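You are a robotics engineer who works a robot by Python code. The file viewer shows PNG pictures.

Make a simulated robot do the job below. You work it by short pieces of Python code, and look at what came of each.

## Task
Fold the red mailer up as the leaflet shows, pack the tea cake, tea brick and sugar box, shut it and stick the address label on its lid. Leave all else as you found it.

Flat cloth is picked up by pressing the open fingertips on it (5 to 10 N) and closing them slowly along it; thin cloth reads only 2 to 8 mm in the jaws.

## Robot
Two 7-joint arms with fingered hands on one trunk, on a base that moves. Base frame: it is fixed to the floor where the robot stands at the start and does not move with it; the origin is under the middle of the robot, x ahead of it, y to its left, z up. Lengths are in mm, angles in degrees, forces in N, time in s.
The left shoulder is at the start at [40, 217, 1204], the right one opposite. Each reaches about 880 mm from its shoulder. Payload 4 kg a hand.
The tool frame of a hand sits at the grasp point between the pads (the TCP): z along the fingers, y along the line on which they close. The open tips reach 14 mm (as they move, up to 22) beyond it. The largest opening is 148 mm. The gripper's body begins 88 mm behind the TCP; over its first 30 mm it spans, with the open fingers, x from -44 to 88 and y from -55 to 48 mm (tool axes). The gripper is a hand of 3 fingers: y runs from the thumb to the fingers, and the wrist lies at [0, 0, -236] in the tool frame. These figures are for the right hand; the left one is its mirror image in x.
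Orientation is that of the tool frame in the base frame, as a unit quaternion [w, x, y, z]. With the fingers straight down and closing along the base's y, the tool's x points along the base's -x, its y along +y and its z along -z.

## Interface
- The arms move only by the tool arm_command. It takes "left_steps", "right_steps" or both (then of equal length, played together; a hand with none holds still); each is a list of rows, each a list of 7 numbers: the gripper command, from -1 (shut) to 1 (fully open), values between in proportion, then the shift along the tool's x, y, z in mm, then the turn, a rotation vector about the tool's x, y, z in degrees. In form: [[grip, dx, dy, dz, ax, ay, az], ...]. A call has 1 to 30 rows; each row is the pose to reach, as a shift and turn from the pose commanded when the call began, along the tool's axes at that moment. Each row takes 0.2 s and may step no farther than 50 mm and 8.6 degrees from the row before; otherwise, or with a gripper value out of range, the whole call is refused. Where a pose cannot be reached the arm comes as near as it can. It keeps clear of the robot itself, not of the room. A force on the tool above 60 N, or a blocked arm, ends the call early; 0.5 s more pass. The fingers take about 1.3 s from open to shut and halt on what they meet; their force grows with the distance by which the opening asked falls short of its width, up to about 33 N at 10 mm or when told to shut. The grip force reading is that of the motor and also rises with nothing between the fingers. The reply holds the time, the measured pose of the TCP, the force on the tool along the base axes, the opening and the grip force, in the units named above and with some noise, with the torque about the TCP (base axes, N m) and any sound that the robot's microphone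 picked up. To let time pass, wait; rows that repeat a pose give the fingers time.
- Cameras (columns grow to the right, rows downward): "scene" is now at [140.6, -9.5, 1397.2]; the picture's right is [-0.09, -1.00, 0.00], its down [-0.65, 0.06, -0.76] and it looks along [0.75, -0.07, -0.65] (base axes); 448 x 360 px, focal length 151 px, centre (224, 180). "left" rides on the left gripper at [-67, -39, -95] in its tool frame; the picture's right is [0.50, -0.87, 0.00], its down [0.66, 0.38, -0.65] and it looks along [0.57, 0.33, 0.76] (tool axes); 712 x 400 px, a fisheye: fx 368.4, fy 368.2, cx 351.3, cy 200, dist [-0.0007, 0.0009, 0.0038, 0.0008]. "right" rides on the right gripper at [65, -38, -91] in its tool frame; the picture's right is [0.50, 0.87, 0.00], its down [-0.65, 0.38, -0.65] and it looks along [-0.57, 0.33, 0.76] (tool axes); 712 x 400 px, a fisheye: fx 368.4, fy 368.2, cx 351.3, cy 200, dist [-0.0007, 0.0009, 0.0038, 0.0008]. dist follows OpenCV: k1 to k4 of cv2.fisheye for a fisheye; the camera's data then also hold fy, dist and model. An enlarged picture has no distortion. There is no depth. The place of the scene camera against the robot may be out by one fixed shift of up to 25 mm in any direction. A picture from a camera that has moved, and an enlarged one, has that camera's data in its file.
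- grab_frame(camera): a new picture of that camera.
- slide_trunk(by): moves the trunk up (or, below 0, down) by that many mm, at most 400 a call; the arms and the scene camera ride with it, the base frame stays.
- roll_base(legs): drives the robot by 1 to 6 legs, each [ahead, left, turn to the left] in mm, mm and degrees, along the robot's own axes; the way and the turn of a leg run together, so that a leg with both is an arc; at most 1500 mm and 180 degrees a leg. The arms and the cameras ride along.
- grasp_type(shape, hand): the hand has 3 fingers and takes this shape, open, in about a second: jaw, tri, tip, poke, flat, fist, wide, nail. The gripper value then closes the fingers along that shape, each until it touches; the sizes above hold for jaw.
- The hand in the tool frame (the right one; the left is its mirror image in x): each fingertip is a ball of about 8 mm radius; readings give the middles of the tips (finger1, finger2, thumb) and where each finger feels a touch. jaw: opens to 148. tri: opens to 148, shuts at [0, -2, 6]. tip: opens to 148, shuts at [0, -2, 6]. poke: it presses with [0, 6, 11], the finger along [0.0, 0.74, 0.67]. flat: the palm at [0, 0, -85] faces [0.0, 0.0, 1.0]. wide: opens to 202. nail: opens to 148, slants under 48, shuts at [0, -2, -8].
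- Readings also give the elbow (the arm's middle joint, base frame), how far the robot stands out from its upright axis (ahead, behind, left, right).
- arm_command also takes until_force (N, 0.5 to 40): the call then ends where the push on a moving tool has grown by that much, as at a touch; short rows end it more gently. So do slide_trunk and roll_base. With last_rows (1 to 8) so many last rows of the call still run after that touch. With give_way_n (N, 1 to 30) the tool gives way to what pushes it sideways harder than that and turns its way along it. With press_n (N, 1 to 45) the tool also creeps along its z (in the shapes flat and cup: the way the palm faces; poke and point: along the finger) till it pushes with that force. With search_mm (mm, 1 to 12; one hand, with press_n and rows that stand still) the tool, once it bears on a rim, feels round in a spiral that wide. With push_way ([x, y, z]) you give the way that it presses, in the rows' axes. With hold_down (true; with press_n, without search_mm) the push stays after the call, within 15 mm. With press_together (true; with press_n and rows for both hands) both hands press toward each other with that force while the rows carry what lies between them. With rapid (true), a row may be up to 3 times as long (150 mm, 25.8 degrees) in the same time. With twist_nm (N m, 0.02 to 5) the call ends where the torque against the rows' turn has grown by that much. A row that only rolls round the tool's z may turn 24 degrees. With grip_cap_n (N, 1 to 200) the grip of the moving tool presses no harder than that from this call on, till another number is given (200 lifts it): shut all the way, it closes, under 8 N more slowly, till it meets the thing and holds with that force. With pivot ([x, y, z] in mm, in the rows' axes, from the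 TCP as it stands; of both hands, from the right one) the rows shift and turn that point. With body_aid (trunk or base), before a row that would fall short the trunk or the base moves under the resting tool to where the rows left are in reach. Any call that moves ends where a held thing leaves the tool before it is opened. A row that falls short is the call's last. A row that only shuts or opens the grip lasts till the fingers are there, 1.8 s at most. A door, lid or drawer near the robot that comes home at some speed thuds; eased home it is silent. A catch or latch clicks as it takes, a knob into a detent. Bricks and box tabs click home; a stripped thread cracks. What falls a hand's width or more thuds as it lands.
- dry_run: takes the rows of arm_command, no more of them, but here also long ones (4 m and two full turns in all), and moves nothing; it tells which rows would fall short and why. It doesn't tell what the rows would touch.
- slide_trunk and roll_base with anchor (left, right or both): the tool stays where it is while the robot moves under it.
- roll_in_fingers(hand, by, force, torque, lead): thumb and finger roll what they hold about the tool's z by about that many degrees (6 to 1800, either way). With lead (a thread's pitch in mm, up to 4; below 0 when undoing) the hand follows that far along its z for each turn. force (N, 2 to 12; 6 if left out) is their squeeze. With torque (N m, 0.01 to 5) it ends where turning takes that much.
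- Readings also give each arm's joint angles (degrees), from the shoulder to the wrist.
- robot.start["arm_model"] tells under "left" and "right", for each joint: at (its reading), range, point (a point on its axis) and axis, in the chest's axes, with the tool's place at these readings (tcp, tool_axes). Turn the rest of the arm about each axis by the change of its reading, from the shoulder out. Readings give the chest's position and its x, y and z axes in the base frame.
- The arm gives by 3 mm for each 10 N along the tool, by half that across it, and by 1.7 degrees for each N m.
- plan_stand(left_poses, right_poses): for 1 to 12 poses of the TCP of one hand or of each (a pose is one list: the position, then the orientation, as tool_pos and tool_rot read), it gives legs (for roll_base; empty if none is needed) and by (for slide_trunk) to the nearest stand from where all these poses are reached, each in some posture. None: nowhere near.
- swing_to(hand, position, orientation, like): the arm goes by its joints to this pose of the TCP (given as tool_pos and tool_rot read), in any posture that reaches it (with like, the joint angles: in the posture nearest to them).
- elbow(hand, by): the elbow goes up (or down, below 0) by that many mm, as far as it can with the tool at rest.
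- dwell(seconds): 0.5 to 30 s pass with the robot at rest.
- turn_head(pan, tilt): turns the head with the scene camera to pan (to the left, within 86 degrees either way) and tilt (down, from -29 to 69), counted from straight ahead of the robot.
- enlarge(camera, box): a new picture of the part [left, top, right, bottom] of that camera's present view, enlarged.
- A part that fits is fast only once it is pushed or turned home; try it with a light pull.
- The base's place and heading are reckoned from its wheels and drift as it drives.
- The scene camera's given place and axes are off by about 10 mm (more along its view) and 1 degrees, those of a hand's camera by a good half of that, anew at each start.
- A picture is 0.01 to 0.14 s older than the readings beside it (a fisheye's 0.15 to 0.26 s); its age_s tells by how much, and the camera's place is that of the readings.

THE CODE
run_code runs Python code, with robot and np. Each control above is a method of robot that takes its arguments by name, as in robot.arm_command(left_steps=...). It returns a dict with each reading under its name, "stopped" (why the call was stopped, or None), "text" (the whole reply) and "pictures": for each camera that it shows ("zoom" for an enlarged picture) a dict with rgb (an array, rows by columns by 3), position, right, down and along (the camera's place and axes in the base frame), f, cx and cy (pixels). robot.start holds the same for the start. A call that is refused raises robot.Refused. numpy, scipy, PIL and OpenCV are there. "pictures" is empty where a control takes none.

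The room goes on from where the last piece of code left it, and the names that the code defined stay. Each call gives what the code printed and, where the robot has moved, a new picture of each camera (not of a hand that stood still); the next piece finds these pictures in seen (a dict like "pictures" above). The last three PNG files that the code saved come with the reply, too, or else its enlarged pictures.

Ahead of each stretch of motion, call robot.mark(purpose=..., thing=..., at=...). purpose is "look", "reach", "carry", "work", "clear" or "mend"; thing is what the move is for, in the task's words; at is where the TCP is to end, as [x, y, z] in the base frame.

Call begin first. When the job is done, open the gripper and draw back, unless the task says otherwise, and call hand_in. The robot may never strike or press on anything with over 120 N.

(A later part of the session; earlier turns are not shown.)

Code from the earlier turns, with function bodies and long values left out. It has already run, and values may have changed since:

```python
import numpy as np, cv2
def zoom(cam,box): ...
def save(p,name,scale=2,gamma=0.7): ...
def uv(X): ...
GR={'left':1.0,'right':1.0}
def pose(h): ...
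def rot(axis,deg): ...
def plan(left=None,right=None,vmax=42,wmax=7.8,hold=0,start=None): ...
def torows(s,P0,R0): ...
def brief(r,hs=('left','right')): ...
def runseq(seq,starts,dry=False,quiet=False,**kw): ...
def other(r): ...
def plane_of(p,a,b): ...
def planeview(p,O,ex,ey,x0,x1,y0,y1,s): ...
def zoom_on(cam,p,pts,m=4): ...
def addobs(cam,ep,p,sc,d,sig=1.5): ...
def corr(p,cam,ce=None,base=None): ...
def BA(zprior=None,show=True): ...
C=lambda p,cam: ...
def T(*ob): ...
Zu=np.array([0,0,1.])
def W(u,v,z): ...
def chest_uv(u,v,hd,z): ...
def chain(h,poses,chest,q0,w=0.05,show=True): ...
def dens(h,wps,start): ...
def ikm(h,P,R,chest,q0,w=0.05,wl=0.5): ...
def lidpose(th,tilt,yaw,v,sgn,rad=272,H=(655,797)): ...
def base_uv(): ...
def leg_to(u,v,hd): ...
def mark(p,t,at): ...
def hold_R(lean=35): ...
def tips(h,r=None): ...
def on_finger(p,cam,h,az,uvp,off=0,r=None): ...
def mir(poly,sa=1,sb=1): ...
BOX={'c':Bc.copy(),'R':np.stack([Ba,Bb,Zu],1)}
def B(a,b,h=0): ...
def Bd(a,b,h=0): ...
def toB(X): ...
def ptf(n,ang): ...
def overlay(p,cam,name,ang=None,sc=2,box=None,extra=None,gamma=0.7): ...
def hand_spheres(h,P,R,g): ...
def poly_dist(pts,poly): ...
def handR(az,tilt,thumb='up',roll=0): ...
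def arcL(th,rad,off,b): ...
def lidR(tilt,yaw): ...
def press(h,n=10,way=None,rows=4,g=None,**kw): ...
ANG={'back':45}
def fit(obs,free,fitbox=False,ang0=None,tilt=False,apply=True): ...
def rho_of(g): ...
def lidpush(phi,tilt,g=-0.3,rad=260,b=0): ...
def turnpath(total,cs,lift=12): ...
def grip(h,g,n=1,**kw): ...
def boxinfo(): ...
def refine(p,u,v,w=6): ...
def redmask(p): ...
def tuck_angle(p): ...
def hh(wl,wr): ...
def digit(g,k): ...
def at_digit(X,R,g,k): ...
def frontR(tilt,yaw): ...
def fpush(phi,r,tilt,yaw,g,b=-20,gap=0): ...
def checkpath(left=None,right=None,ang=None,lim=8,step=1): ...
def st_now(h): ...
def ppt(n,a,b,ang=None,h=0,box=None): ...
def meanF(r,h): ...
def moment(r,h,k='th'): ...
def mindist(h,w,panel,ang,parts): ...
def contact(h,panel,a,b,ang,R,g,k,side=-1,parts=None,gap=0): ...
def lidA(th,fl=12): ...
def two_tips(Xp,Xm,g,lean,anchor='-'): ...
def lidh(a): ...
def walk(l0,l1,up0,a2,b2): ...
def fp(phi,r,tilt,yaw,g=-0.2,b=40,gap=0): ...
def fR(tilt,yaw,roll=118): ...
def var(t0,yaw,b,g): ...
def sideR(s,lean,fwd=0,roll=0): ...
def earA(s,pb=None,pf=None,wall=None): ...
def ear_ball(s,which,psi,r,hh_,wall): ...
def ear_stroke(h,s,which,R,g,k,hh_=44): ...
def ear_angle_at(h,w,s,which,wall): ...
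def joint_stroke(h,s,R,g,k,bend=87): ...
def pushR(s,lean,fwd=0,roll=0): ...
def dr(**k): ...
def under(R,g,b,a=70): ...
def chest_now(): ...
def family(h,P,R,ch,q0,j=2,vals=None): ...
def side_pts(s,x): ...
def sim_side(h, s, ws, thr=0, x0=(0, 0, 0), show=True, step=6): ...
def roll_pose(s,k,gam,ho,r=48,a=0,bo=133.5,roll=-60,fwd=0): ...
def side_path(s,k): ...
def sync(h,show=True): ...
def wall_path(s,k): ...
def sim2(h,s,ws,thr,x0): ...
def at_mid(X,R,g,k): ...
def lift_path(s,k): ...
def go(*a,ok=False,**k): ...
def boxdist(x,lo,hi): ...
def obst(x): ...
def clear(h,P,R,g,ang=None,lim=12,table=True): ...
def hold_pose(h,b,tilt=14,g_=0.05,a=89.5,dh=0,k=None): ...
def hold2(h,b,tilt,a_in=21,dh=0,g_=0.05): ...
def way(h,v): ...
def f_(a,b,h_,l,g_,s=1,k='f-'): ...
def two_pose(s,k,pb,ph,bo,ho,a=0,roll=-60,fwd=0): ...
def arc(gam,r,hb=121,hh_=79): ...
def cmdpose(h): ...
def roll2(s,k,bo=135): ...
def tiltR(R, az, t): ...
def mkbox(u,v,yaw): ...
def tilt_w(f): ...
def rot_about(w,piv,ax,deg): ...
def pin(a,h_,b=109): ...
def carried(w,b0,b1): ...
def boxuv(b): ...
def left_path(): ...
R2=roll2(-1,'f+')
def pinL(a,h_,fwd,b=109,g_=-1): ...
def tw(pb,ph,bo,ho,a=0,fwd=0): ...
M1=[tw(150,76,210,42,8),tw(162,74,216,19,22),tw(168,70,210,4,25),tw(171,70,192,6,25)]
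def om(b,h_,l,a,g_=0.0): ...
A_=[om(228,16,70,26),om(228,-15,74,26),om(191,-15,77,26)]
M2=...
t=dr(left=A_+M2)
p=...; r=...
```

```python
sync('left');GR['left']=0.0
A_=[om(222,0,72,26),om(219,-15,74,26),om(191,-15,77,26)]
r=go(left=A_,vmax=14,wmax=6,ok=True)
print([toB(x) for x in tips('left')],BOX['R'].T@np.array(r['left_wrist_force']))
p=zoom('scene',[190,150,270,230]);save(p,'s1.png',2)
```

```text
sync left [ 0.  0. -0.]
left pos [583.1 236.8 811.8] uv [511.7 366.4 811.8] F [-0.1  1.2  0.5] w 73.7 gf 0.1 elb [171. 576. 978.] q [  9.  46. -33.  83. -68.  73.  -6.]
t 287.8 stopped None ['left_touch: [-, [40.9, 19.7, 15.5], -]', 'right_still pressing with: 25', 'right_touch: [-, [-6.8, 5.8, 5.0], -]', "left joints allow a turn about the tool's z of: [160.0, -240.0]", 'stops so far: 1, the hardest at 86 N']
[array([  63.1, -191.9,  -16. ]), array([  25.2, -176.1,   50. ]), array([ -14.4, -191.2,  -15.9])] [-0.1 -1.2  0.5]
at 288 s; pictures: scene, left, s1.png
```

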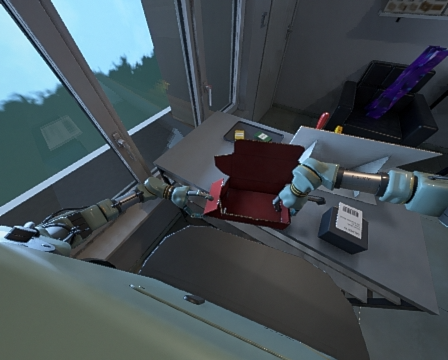

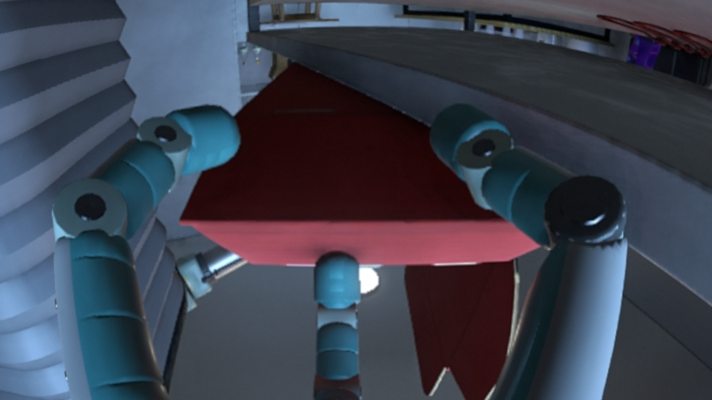

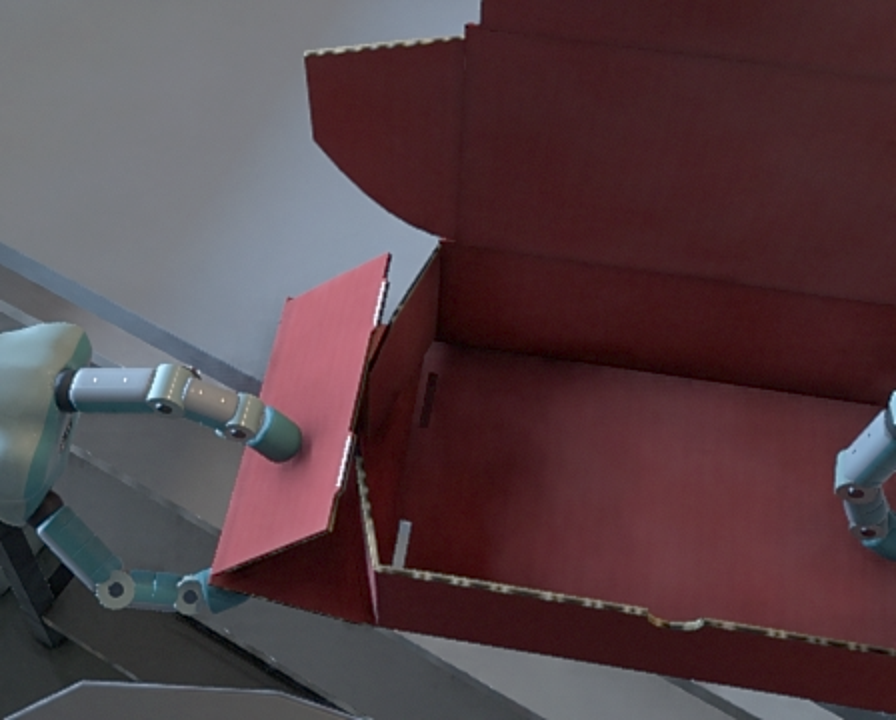

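```python
mark('work','left side wall of the mailer',M2[-1][0])
r=go(left=M2,vmax=14,wmax=5,until_force=9)
print([toB(x) for x in tips('left')],BOX['R'].T@np.array(r['left_wrist_force']))
p=zoom('scene',[205,160,275,230]);save(p,'s1.png',2)
zr=zoom('right',[230,330,470,400]);save(zr,'r2.png',1.3,0.5)
```

```text
left pos [617.9 169.3 881.5] uv [561.3 308.9 881.5] F [-0.8  2.5 -0.7] w 74.9 gf 0.1 elb [ 280.  607. 1052.] q [  42.   49.  -56.  115. -123.   75.   69.]
t 293.1 stopped None ['left_touch: [[-38.0, 26.5, 14.9], -, [5.2, -41.9, 9.0]]', 'right_still pressing with: 25', 'right_touch: [-, [-6.2, 6.8, 7.2], [-0.6, -5.9, 3.2]]', "left joints allow a turn about the tool's z of: [250.0, -140.0]", 'stops so far: 1, the hardest at 86 N']
[array([  38. , -134.9,   58.2]), array([ -0.1, -81. ,  99.4]), array([ -39.6, -134.9,   58.7])] [ 0.4 -2.6 -0.7]
at 293 s; pictures: scene, left, s1.png, r2.png
```

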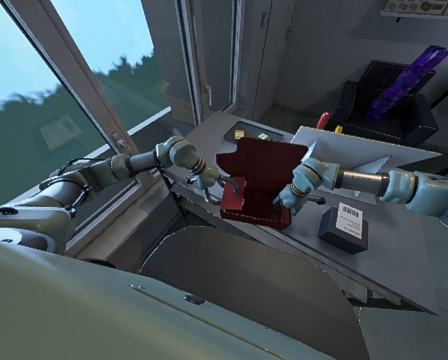

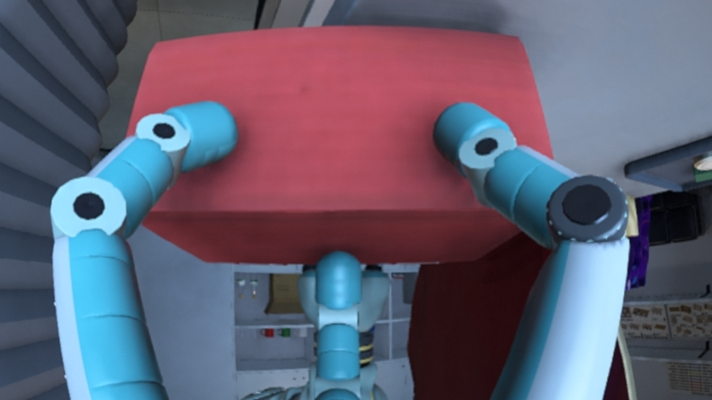

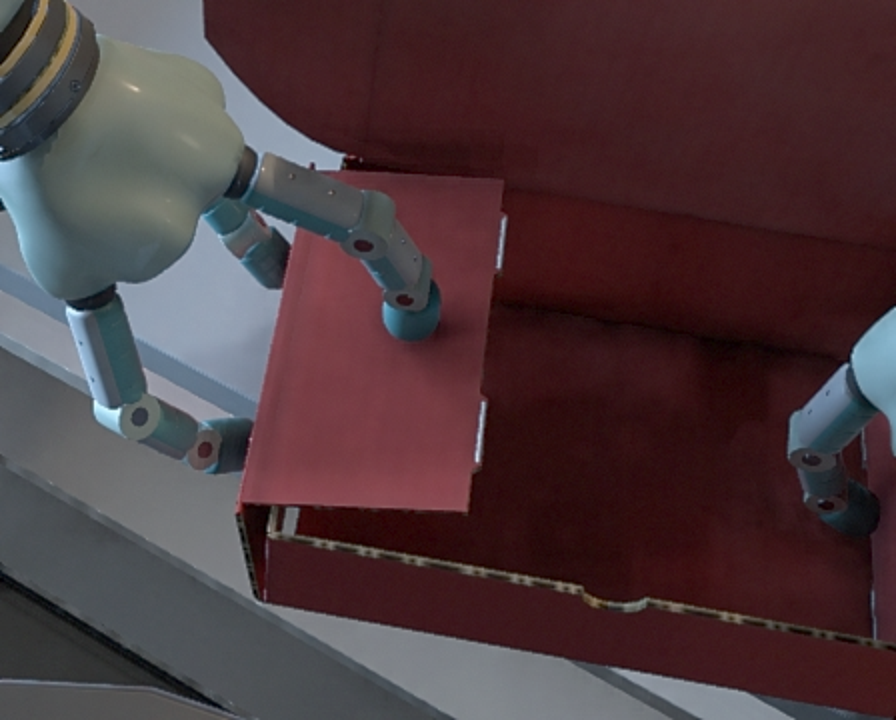

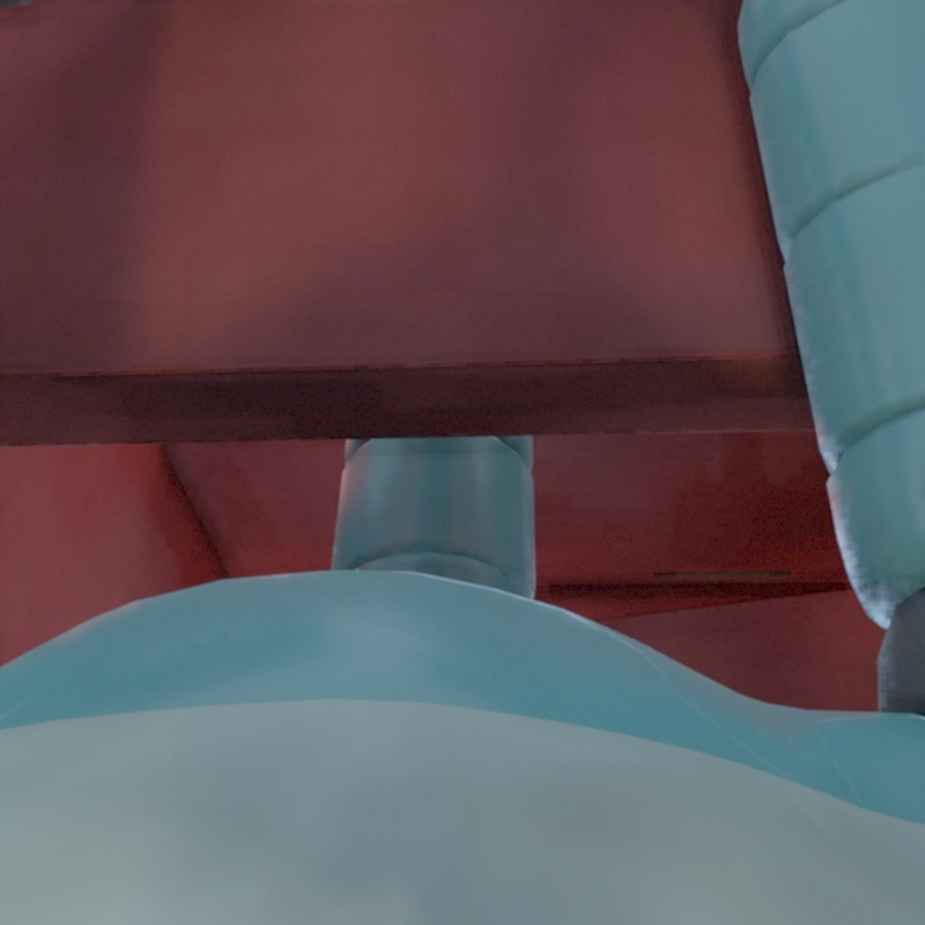

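```python
pl=seen['left'];zs=zoom('scene',[220,205,234,222]);save(zs,'s2.png',2,0.5)
obs=[(p,'scene',2,[('front',152.3,-121,270,536),('base',78,-122.5,262,598),('sideM',79,-198.5,240,510),('innerM',73,-278,468,513),('innerM',-73,-278,503,180),('back',-155,-121,345,156),('sideM',-79,-198.5,313,165)]),
     (pl,'left',1,[('sideM',79,-124,157,43),('sideM',-79,-124,519,37),('innerM',73,-278,206,261),('innerM',-73,-278,475,260)])]
ang,box=fit(obs,['front','back','sideM','innerM'],fitbox=True,ang0=dict(ANG,sideM=84,spineM=50,innerM=35,fearM=87,bearM=87));boxinfo();overlay(p,'scene','s1o.png');overlay(zs,'scene','s2o.png',gamma=0.5)
print([toB(x) for x in tips('left')],[toB(x) for x in tips('right')])
```

```text
{'front': 85.5, 'back': 79.9, 'sideM': 83.8, 'innerM': 32.9} box [ 0.7 -1.7 -0.2] res [-1.4 -0.2  1.7  1.5  0.7  2.4 -3.  -0.6 -0.3  1.2  0.   0.   1.8  4.5  4.7 -4.3  0.4 -0.4  0.7 -0.2  1.4  0.3]
box centre [605.9 194.8 804.2] yaw(a from -u) 21.2 up [0.0, 0.0, 1.0]
[array([  39. , -136.5,   58.2]), array([  0.7, -82.8,  99.4]), array([ -38.6, -136.9,   58.7])] [array([ -1.9, 127.9,   6.9]), array([ -3. , 109.1,   6.2]), array([-11.5, 126.9,   7.3])]
at 293 s; pictures: s2.png, s1o.png, s2o.png
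```

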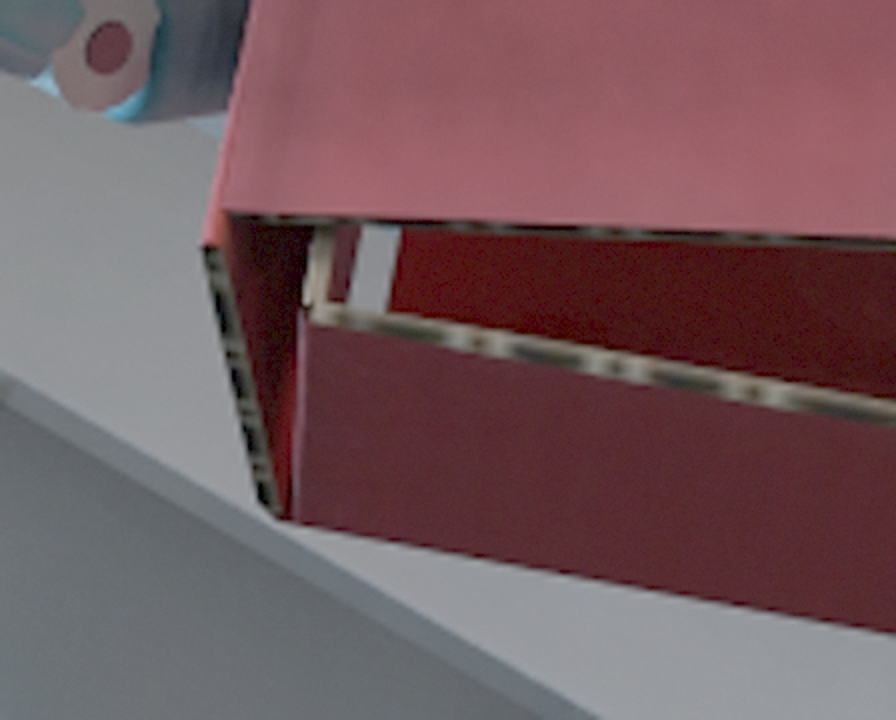

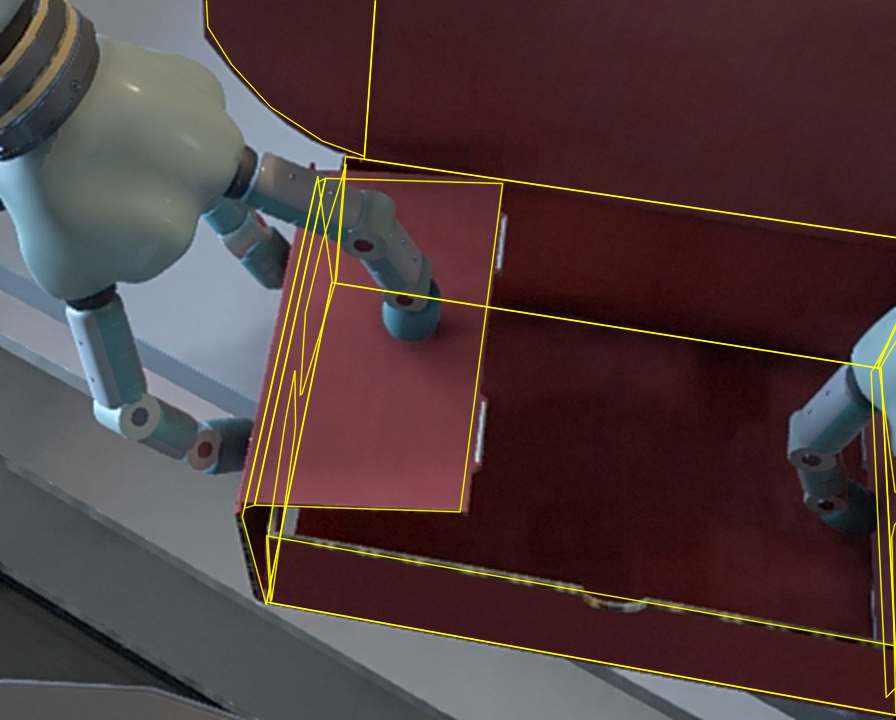

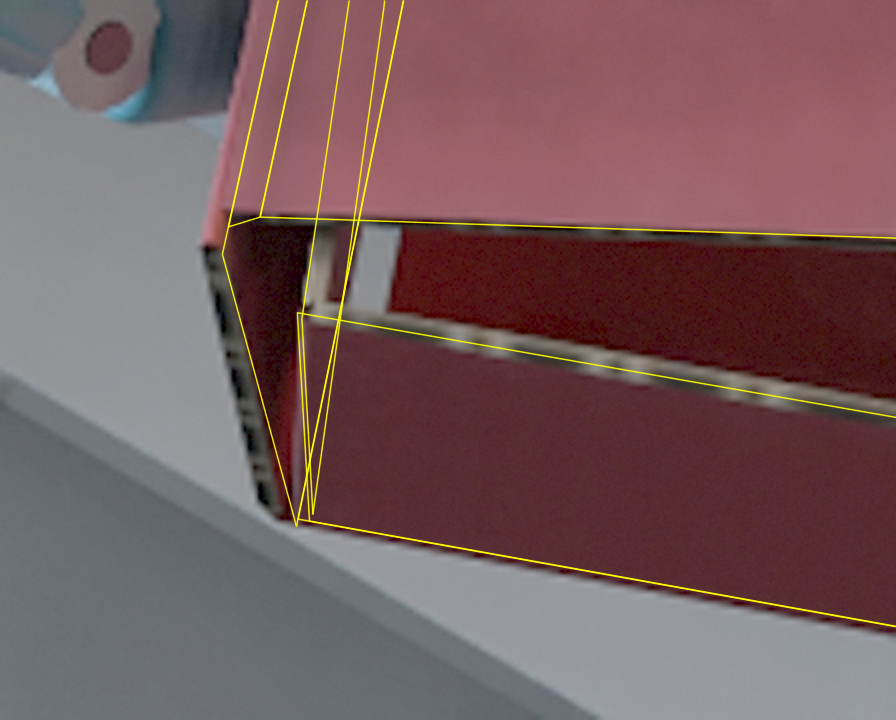

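```python
ANG.update(back=84)
def roll3(bo=132.3):
    L=[(-10,45,58,123,78),(8,43,54,123,77),(28,42,48,122,76),(48,43,40,121,76),(66,46,33,119,76),(80,52,24,118,76),(88,60,16,117,76)]
    return [two_pose(-1,'f+',*arc(gm,r_,hb,hh_),bo-(0 if gm<40 else 1.0*(gm-40)/48),ho) for gm,r_,ho,hb,hh_ in L]
R3=roll3();print([np.round(toB(w[0]+w[1]@digit(w[2],'f+'))[1:]).tolist() for w in R3],[round(w[2],2) for w in R3]);print(dr(left=R3))
mark('work','left inner flap of the mailer',R3[-1][0])
r=go(left=R3[:4],vmax=10,wmax=5,until_force=12)
print([toB(x) for x in tips('left')],BOX['R'].T@np.array(r['left_wrist_force']))
p=zoom('scene',[205,160,275,230]);save(p,'s1.png',2)
zs=zoom('scene',[220,205,234,222]);save(zs,'s2.png',1.5,0.5)
```

```text
[[-80.0, 96.0], [-79.0, 81.0], [-80.0, 65.0], [-84.0, 51.0], [-91.0, 38.0], [-99.0, 27.0], [-105.0, 16.0]] [np.float64(-0.06), np.float64(-0.14), np.float64(-0.22), np.float64(-0.34), np.float64(-0.47), np.float64(-0.62), np.float64(-0.73)]
every row is in reach
left pos [620.6 168.9 875.2] uv [564.  309.1 875.2] F [-0.1  1.4 -0.1] w 60.7 gf 0.3 elb [ 307.  602. 1058.] q [  46.   47.  -61.  116. -130.   82.   73.]
t 294.5 stopped stopped in row 4 (left hand): the force on the tool changed by as much as was asked; the commanded pose now lies on the row's line, as far along as the tool got ['left_touch: [[-32.1, 22.9, 14.6], -, [5.0, -34.9, 9.1]]', 'right_still pressing with: 25', 'right_touch: [-, [-7.4, 6.3, 4.6], -]', "left joints allow a turn about the tool's z of: [280.0, -130.0]", 'stops so far: 1, the hardest at 86 N', "stopped in row 4 (left hand): the force on the tool changed by as much as was asked; the commanded pose now lies on the row's line, as far along as the tool got"]
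[array([  31. , -135.4,   56.1]), array([ -2.4, -85.3,  86. ]), array([ -34.4, -135.1,   56.5])] [-0.1 -1.4 -0.1]
at 295 s; pictures: scene, left, s1.png, s2.png
```

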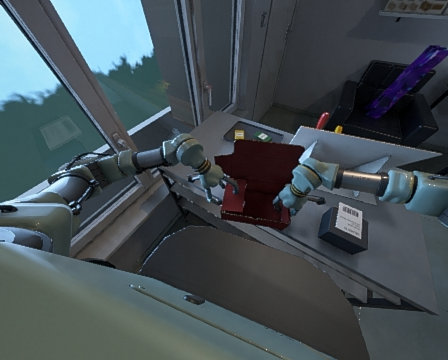

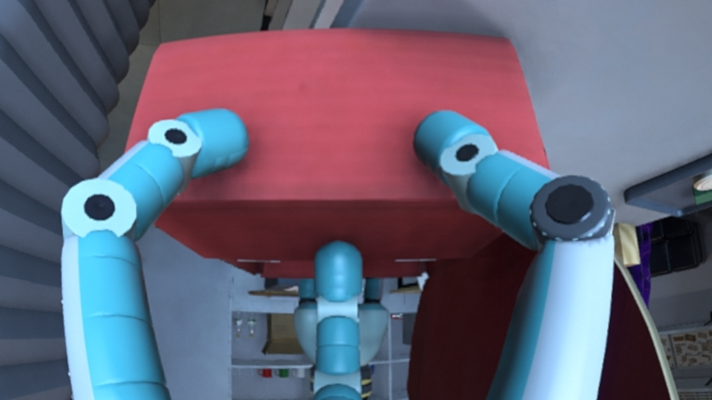

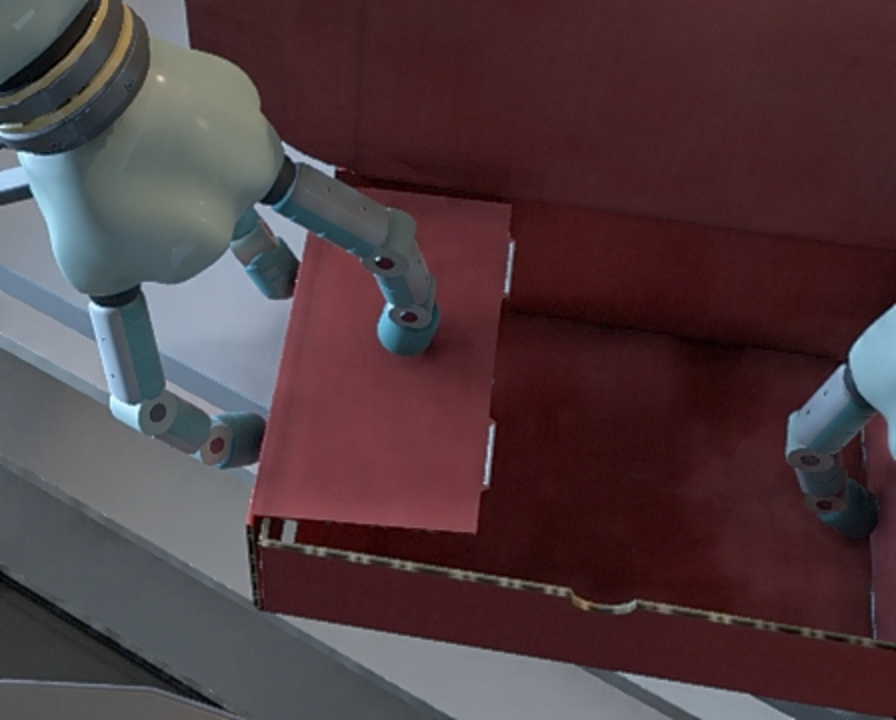

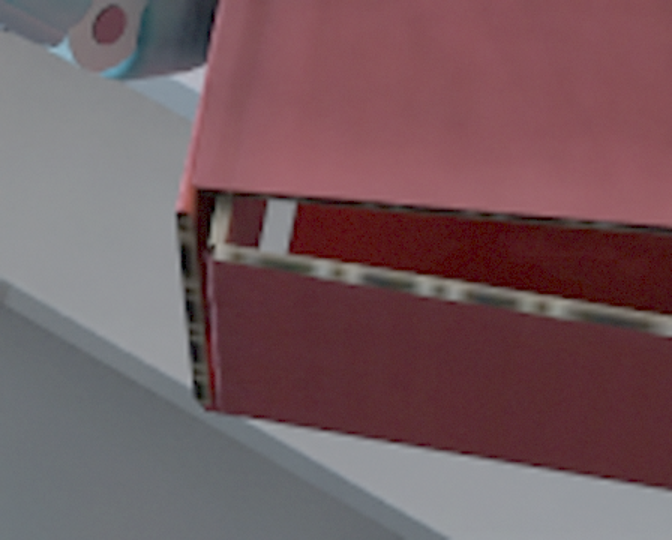

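```python
pl=seen['left']
obs=[(p,'scene',2,[('front',152.3,-121,262,543),('base',78,-122.5,259,608),('sideM',79,-198.5,251,521),('innerM',73,-278,477,534),('innerM',-73,-278,511,205),('back',-155,-121,336,170)]),
     (pl,'left',1,[('sideM',79,-124,161,44),('sideM',-79,-124,510,39)])]
ang,box=fit(obs,['sideM','innerM'],fitbox=True,ang0=dict(ANG,sideM=88,spineM=80,innerM=10));boxinfo()
print([toB(x) for x in tips('left')]);sync('left')
R3=roll3(132.5)
r=go(left=R3[1:4],vmax=7,wmax=4,until_force=20)
print([toB(x) for x in tips('left')],BOX['R'].T@np.array(r['left_wrist_force']))
p=zoom('scene',[205,160,275,230]);save(p,'s1.png',2)
zs=zoom('scene',[220,205,234,222]);save(zs,'s2.png',1.5,0.5)
```

```text
{'sideM': 88.3, 'innerM': 6.2} box [-0.7  2.7  0.8] res [-0.9 -1.2  0.4 -1.   0.2  0.8 -0.3 -0.3 -0.   0.2 -1.6 -1.2 -1.7  4.2 -0.6  5. ]
box centre [604.6 197.2 804.2] yaw(a from -u) 22.0 up [0.0, 0.0, 1.0]
[array([  28.9, -133. ,   56.1]), array([ -3.9, -82.5,  86. ]), array([ -36.5, -131.9,   56.5])]
sync left [-0.  0. -0.]
left pos [616.1 167.  855.8] uv [560.1 306.2 855.8] F [0.1 0.1 4.4] w 54.8 gf 5.5 elb [ 367.  574. 1078.] q [  57.   39.  -74.  115. -144.   99.   79.]
t 296.5 stopped None ['left_touch: [[-21.3, 19.2, 6.2], [23.5, 13.3, 9.6], [6.6, -29.6, 6.1]]', 'right_still pressing with: 25', 'right_touch: [-, [-6.8, 7.2, 4.2], -]', "left joints allow a turn about the tool's z of: [290.0, -110.0]", 'stops so far: 1, the hardest at 86 N']
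[array([  26.5, -131.4,   43.3]), array([  0.5, -87.2,  55. ]), array([ -28.4, -132.4,   44.5])] [-0.1 -0.1  4.4]
at 297 s; pictures: scene, left, s1.png, s2.png
```

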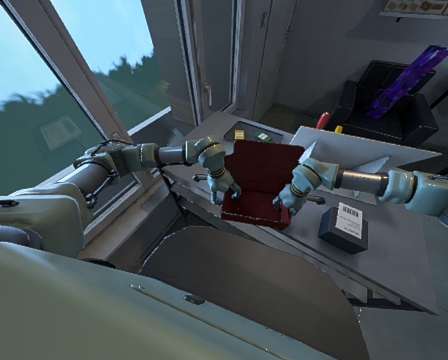

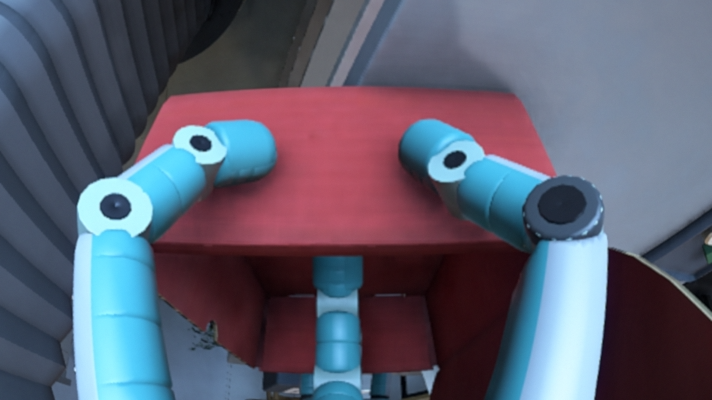

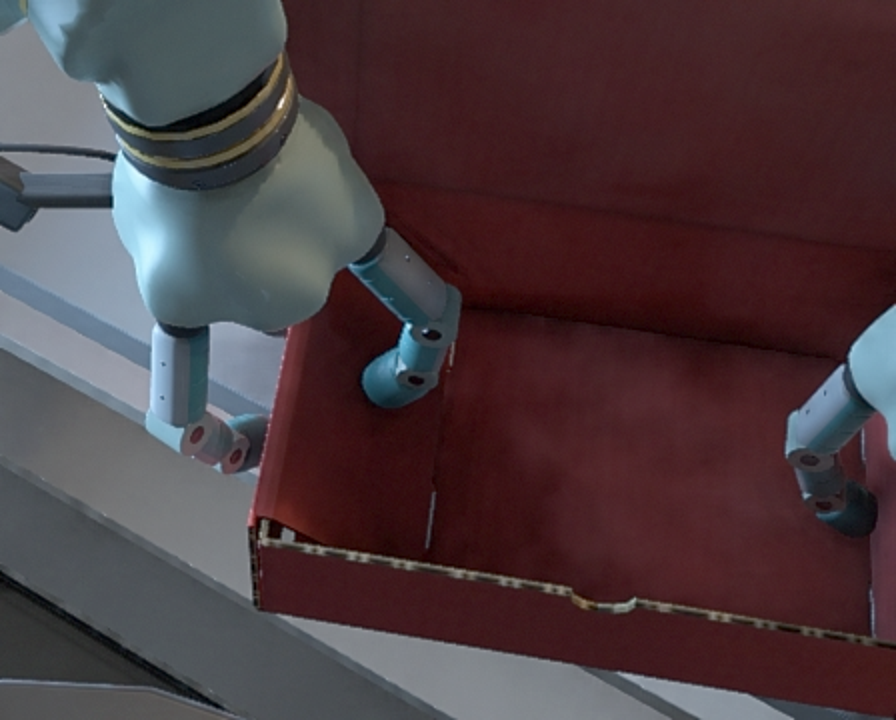

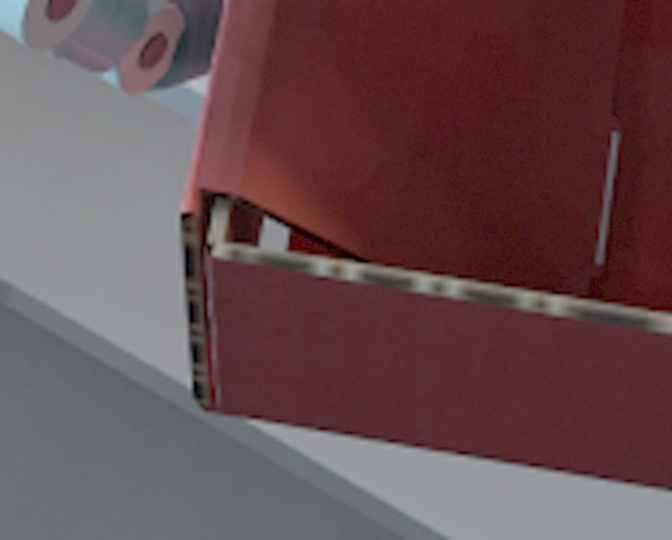

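```python
r=go(left=R3[4:],vmax=12,wmax=5,until_force=20)
print([toB(x) for x in tips('left')],BOX['R'].T@np.array(r['left_wrist_force']))
if not r['stopped']:
    r=grip('left',-1,n=3,grip_cap_n=200)
    print([toB(x) for x in tips('left')],BOX['R'].T@np.array(r['left_wrist_force']))
p=zoom('scene',[205,160,275,230]);save(p,'s1.png',2)
zs=zoom('scene',[220,195,245,222]);save(zs,'s2.png',1.5,0.5)
```

```text
left pos [618.  168.  850.3] uv [561.7 307.6 850.3] F [ 0.3 -1.2 -0.4] w 49.5 gf 4.7 elb [ 378.  566. 1080.] q [  58.   37.  -77.  114. -146.  102.   80.]
t 297.6 stopped stopped in row 3 (left hand): the held thing left the tool; the commanded pose is now the measured one ['left_touch: [[-19.8, 17.1, 6.6], [22.4, 13.1, 8.4], [5.8, -26.7, 5.5]]', 'right_still pressing with: 25', 'right_touch: [-, [-8.0, 6.7, 4.5], -]', "left joints allow a turn about the tool's z of: [290.0, -110.0]", 'stops so far: 1, the hardest at 86 N', 'stopped in row 3 (left hand): the held thing left the tool; the commanded pose is now the measured one']
[array([  23.7, -132.8,   38.8]), array([ -1.4, -87.7,  46. ]), array([ -27.6, -132.1,   38.9])] [-0.1  1.2 -0.4]
at 298 s; pictures: scene, left, s1.png, s2.png
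```

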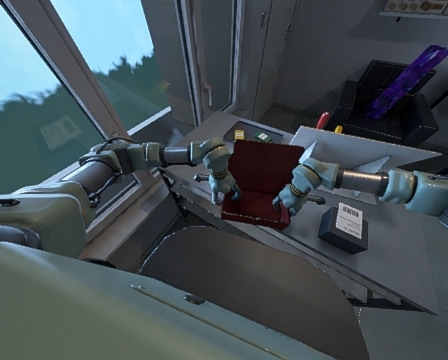

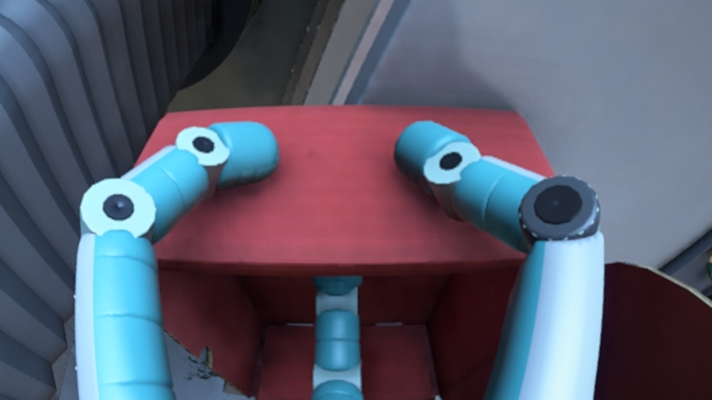

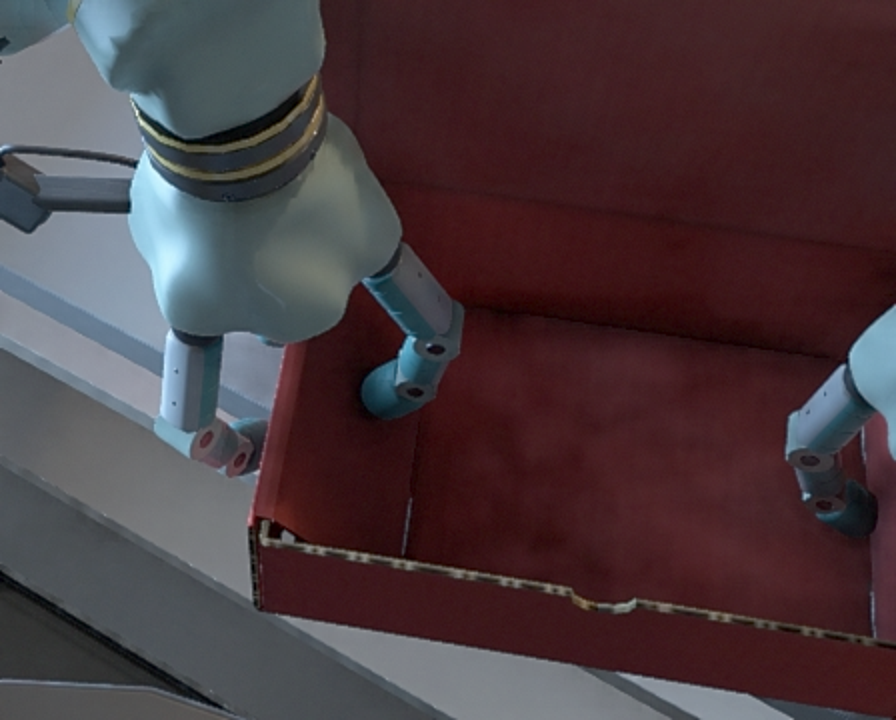

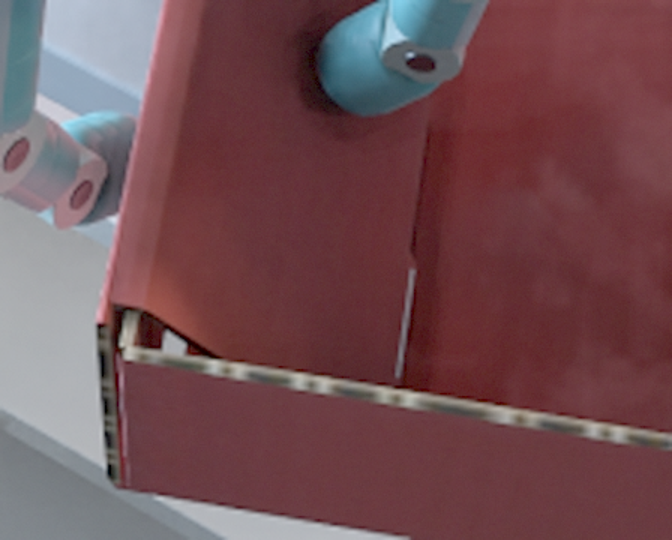

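```python
def gor(h,ws,**k):
    # goes on where a call ends only because a fold gave way between the fingers
    for _ in range(5):
        r=go(**{h:ws},ok=True,**k)
        if not r['stopped']:return r
        if 'left the tool' not in r['stopped']:
            if 'until_force' in k:return r
            raise RuntimeError(r['stopped'])
        P=pose(h)[0];d=[np.linalg.norm(w[0]-P) for w in ws];i=int(np.argmin(d))
        if i<len(ws)-1 and (ws[i+1][0]-ws[i][0])@(P-ws[i][0])>-1:i+=1
        ws=ws[i:]
    return r
GR['left']=-0.45
r=gor('left',R3[5:],vmax=10,wmax=5,until_force=20)
print([toB(x) for x in tips('left')],BOX['R'].T@np.array(r['left_wrist_force']))
if not r['stopped']:
    r=grip('left',-1,n=3,grip_cap_n=200)
    print([toB(x) for x in tips('left')],BOX['R'].T@np.array(r['left_wrist_force']))
p=zoom('scene',[205,160,275,230]);save(p,'s1.png',2)
zs=zoom('scene',[220,195,245,222]);save(zs,'s2.png',1.5,0.5)
```

```text
left pos [614.1 168.4 832.5] uv [557.8 307.1 832.5] F [-0.3 -3.4 12.2] w 36.8 gf 12.8 elb [ 400.  549. 1080.] q [  61.   33.  -83.  110. -150.  107.   80.]
t 299.2 stopped None ['left_touch: [[-12.2, 9.8, 1.9], [16.2, 10.5, 5.3], [4.8, -17.9, 3.5]]', 'right_still pressing with: 25', 'right_touch: [-, [-6.7, 6.8, 5.0], -]', "left joints allow a turn about the tool's z of: [290.0, -100.0]", 'stops so far: 1, the hardest at 86 N']
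[array([  16.4, -130. ,   26.1]), array([  2.7, -96.1,  24.9]), array([ -16.5, -129.9,   25.2])] [ 0.8  3.3 12.2]
left pos [614.  168.8 832.2] uv [557.6 307.5 832.2] F [ 1.5 -2.  12.1] w 35.0 gf 22.5 elb [ 402.  548. 1080.] q [  61.   33.  -82.  110. -150.  107.   80.]
t 300.4 stopped None ['left_mean force: [0.75, -2.01, 11.73]', 'left_touch: [[-9.1, 7.5, 3.0], [16.9, 10.4, 5.7], [4.0, -16.2, 2.9]]', 'right_mean force: [-1.74, -0.71, 25.06]', 'right_still pressing with: 25', 'right_touch: [-, [-6.8, 7.1, 4.8], -]', "left joints allow a turn about the tool's z of: [290.0, -100.0]", 'stops so far: 1, the hardest at 86 N']
[array([  13.6, -129.2,   26.8]), array([  2.5, -95.5,  25.8]), array([ -14.5, -129.7,   25. ])] [-1.2  2.2 12.1]
at 300 s; pictures: scene, left, s1.png, s2.png
```

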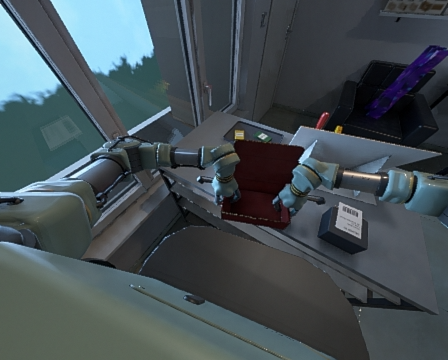

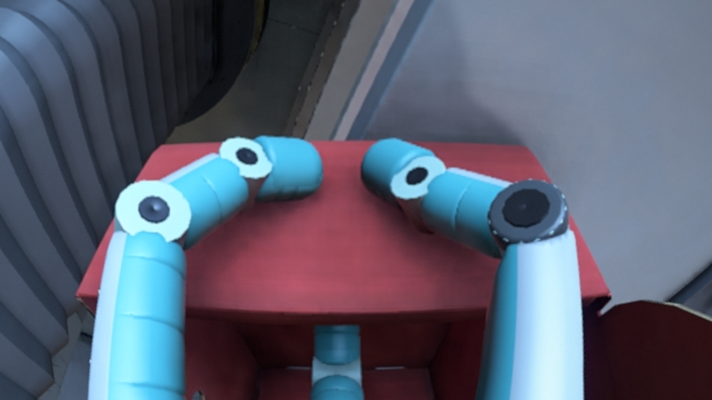

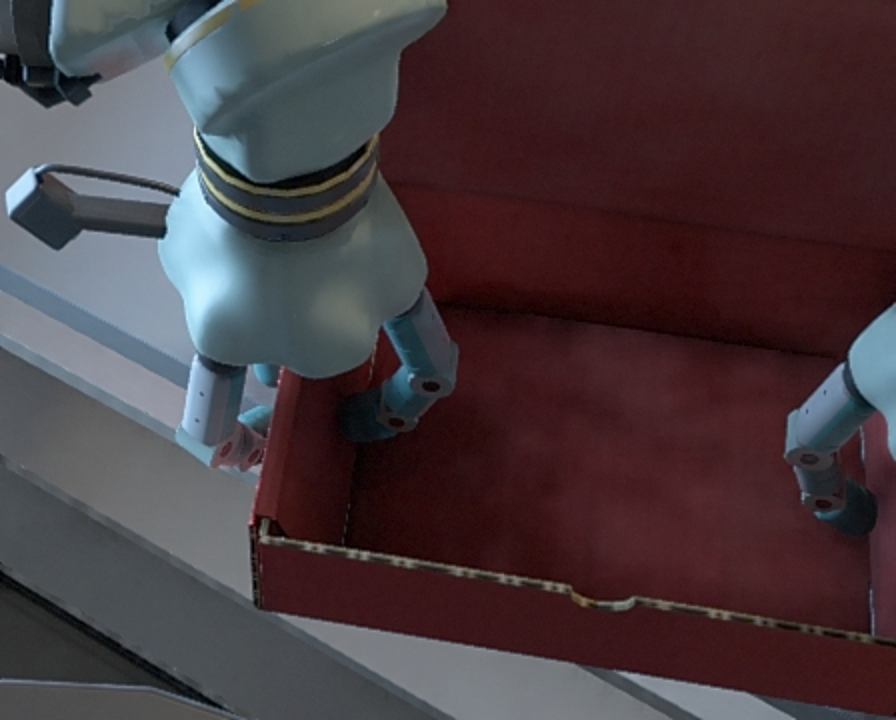

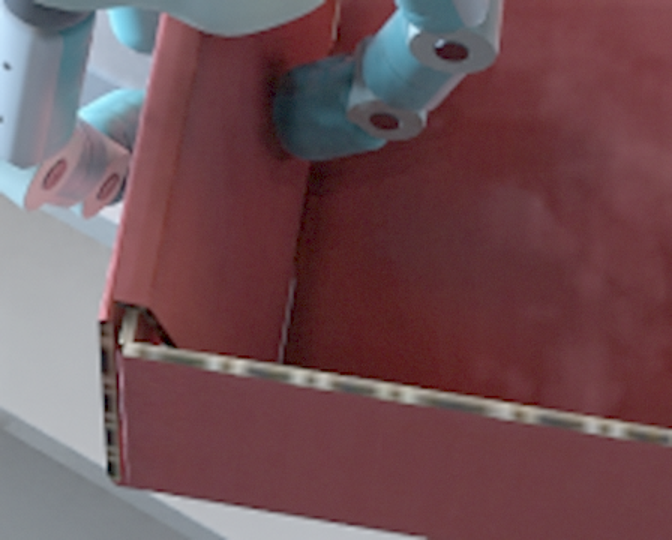

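```python
Pm,Rm=pose('left');print(toB(Pm),toB(cmdpose('left')[0]))
w=(Pm+Zu*1,Rm,-1)
sgn=1 if (rot(Bd(1,0,0),5)@Zu)@Bd(0,-1,0)>0 else -1
w2=rot_about(w,B(0,-129,26),Bd(1,0,0),sgn*7)
r=gor('left',[w,w2],vmax=6,wmax=2.5,hold=3)
print([toB(x) for x in tips('left')],BOX['R'].T@np.array(r['left_wrist_force']))
zs=zoom('scene',[220,195,245,222]);save(zs,'s2.png',1.5,0.5)
```

```text
[   2.3 -119.8   28. ] [  -0.  -122.6   22.1]
left pos [610.9 172.  833.9] uv [553.9 309.9 833.9] F [-1.7  7.4  0.5] w 25.5 gf 33.0 elb [ 377.  565. 1073.] q [  57.   37.  -78.  113. -148.  102.   81.]
t 302.2 stopped None ['left_mean force: [-1.13, 7.37, 0.0]', 'left_touch: [[-2.3, 0.6, 5.0], [9.0, 3.1, 1.1], [3.0, -7.1, 2.2]]', 'right_mean force: [-0.71, -4.3, 25.02]', 'right_still pressing with: 25', 'right_touch: [-, [-5.9, 7.2, 6.0], [-0.4, -6.0, 2.6]]', "left joints allow a turn about the tool's z of: [290.0, -110.0]", 'stops so far: 1, the hardest at 86 N']
[array([   8.1, -130.3,   29.8]), array([   3.2, -108.6,   30.1]), array([  -4.2, -128.7,   29.5])] [ 0.6 -7.6  0.5]
at 302 s; pictures: scene, left, s2.png
```

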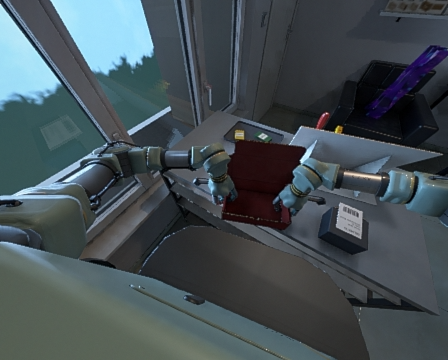

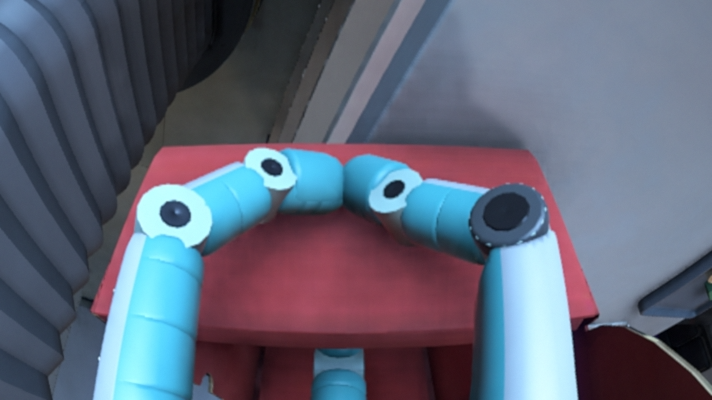

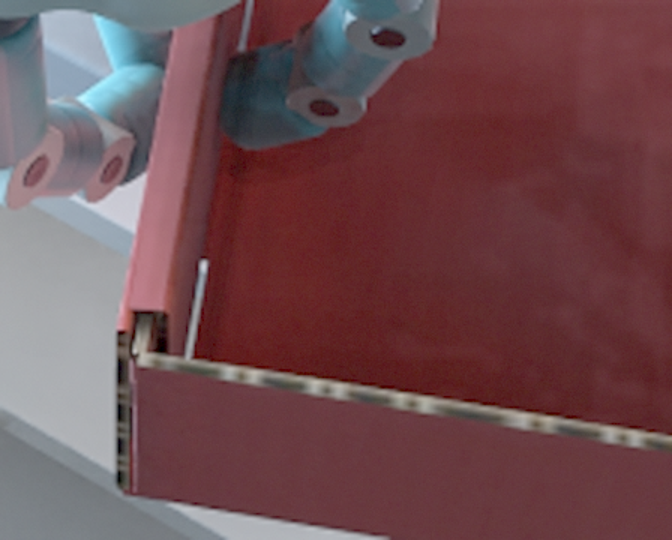

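```python
R0=pushR(-1,0,0)
wa=(B(2,-123,33),R0,-0.68);wb=(B(2,-123.5,17),R0,-0.68)
r=gor('left',[wa,wa,wb],vmax=8,hold=1)
print([toB(x) for x in tips('left')],BOX['R'].T@np.array(r['left_wrist_force']))
r=grip('left',-1,n=3)
print([toB(x) for x in tips('left')],BOX['R'].T@np.array(r['left_wrist_force']))
zs=zoom('scene',[220,190,245,222]);save(zs,'s2.png',2,0.5)
zr=zoom('right',[300,345,460,400]);save(zr,'r2.png',1.3,0.45)
```

```text
left pos [612.2 171.3 823.4] uv [555.3 309.5 823.4] F [0.2 0.4 0.9] w 25.4 gf 6.0 elb [ 400.  545. 1079.] q [  61.   32.  -84.  110. -151.  107.   81.]
t 304.2 stopped None ['left_touch: [[-7.3, 10.2, 2.2], [7.2, 3.3, 3.1], [5.7, -12.4, 4.5]]', 'right_still pressing with: 25', 'right_touch: [-, [-5.2, 8.0, 6.0], -]', "left joints allow a turn about the tool's z of: [290.0, -100.0]", 'heard: click, click', 'stops so far: 1, the hardest at 86 N']
[array([  16. , -130.6,   16.3]), array([   3.9, -108.7,   16. ]), array([  -9.8, -130.5,   15.2])] [-0.3 -0.4  0.9]
left pos [612.7 171.7 821.4] uv [555.7 310.  821.4] F [ 1.7  2.8 -0.7] w 21.6 gf 32.7 elb [ 403.  542. 1078.] q [  61.   32.  -84.  109. -151.  108.   81.]
t 305.1 stopped None ['left_mean force: [0.67, 1.19, 0.95]', 'left_touch: [[-2.8, -1.8, 2.5], [7.3, 5.2, 2.5], [2.8, -7.7, 1.0]]', 'right_mean force: [-0.9, -2.61, 25.28]', 'right_still pressing with: 25', 'right_touch: [-, [-6.4, 7.2, 5.2], [0.2, -6.4, 2.9]]', "left joints allow a turn about the tool's z of: [290.0, -100.0]", 'stops so far: 1, the hardest at 86 N']
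[array([   3.9, -129.2,   19. ]), array([   3.8, -109.1,   13.6]), array([  -6.3, -128.7,   14.6])] [-2.1 -2.5 -0.7]
at 305 s; pictures: scene, left, s2.png, r2.png
```

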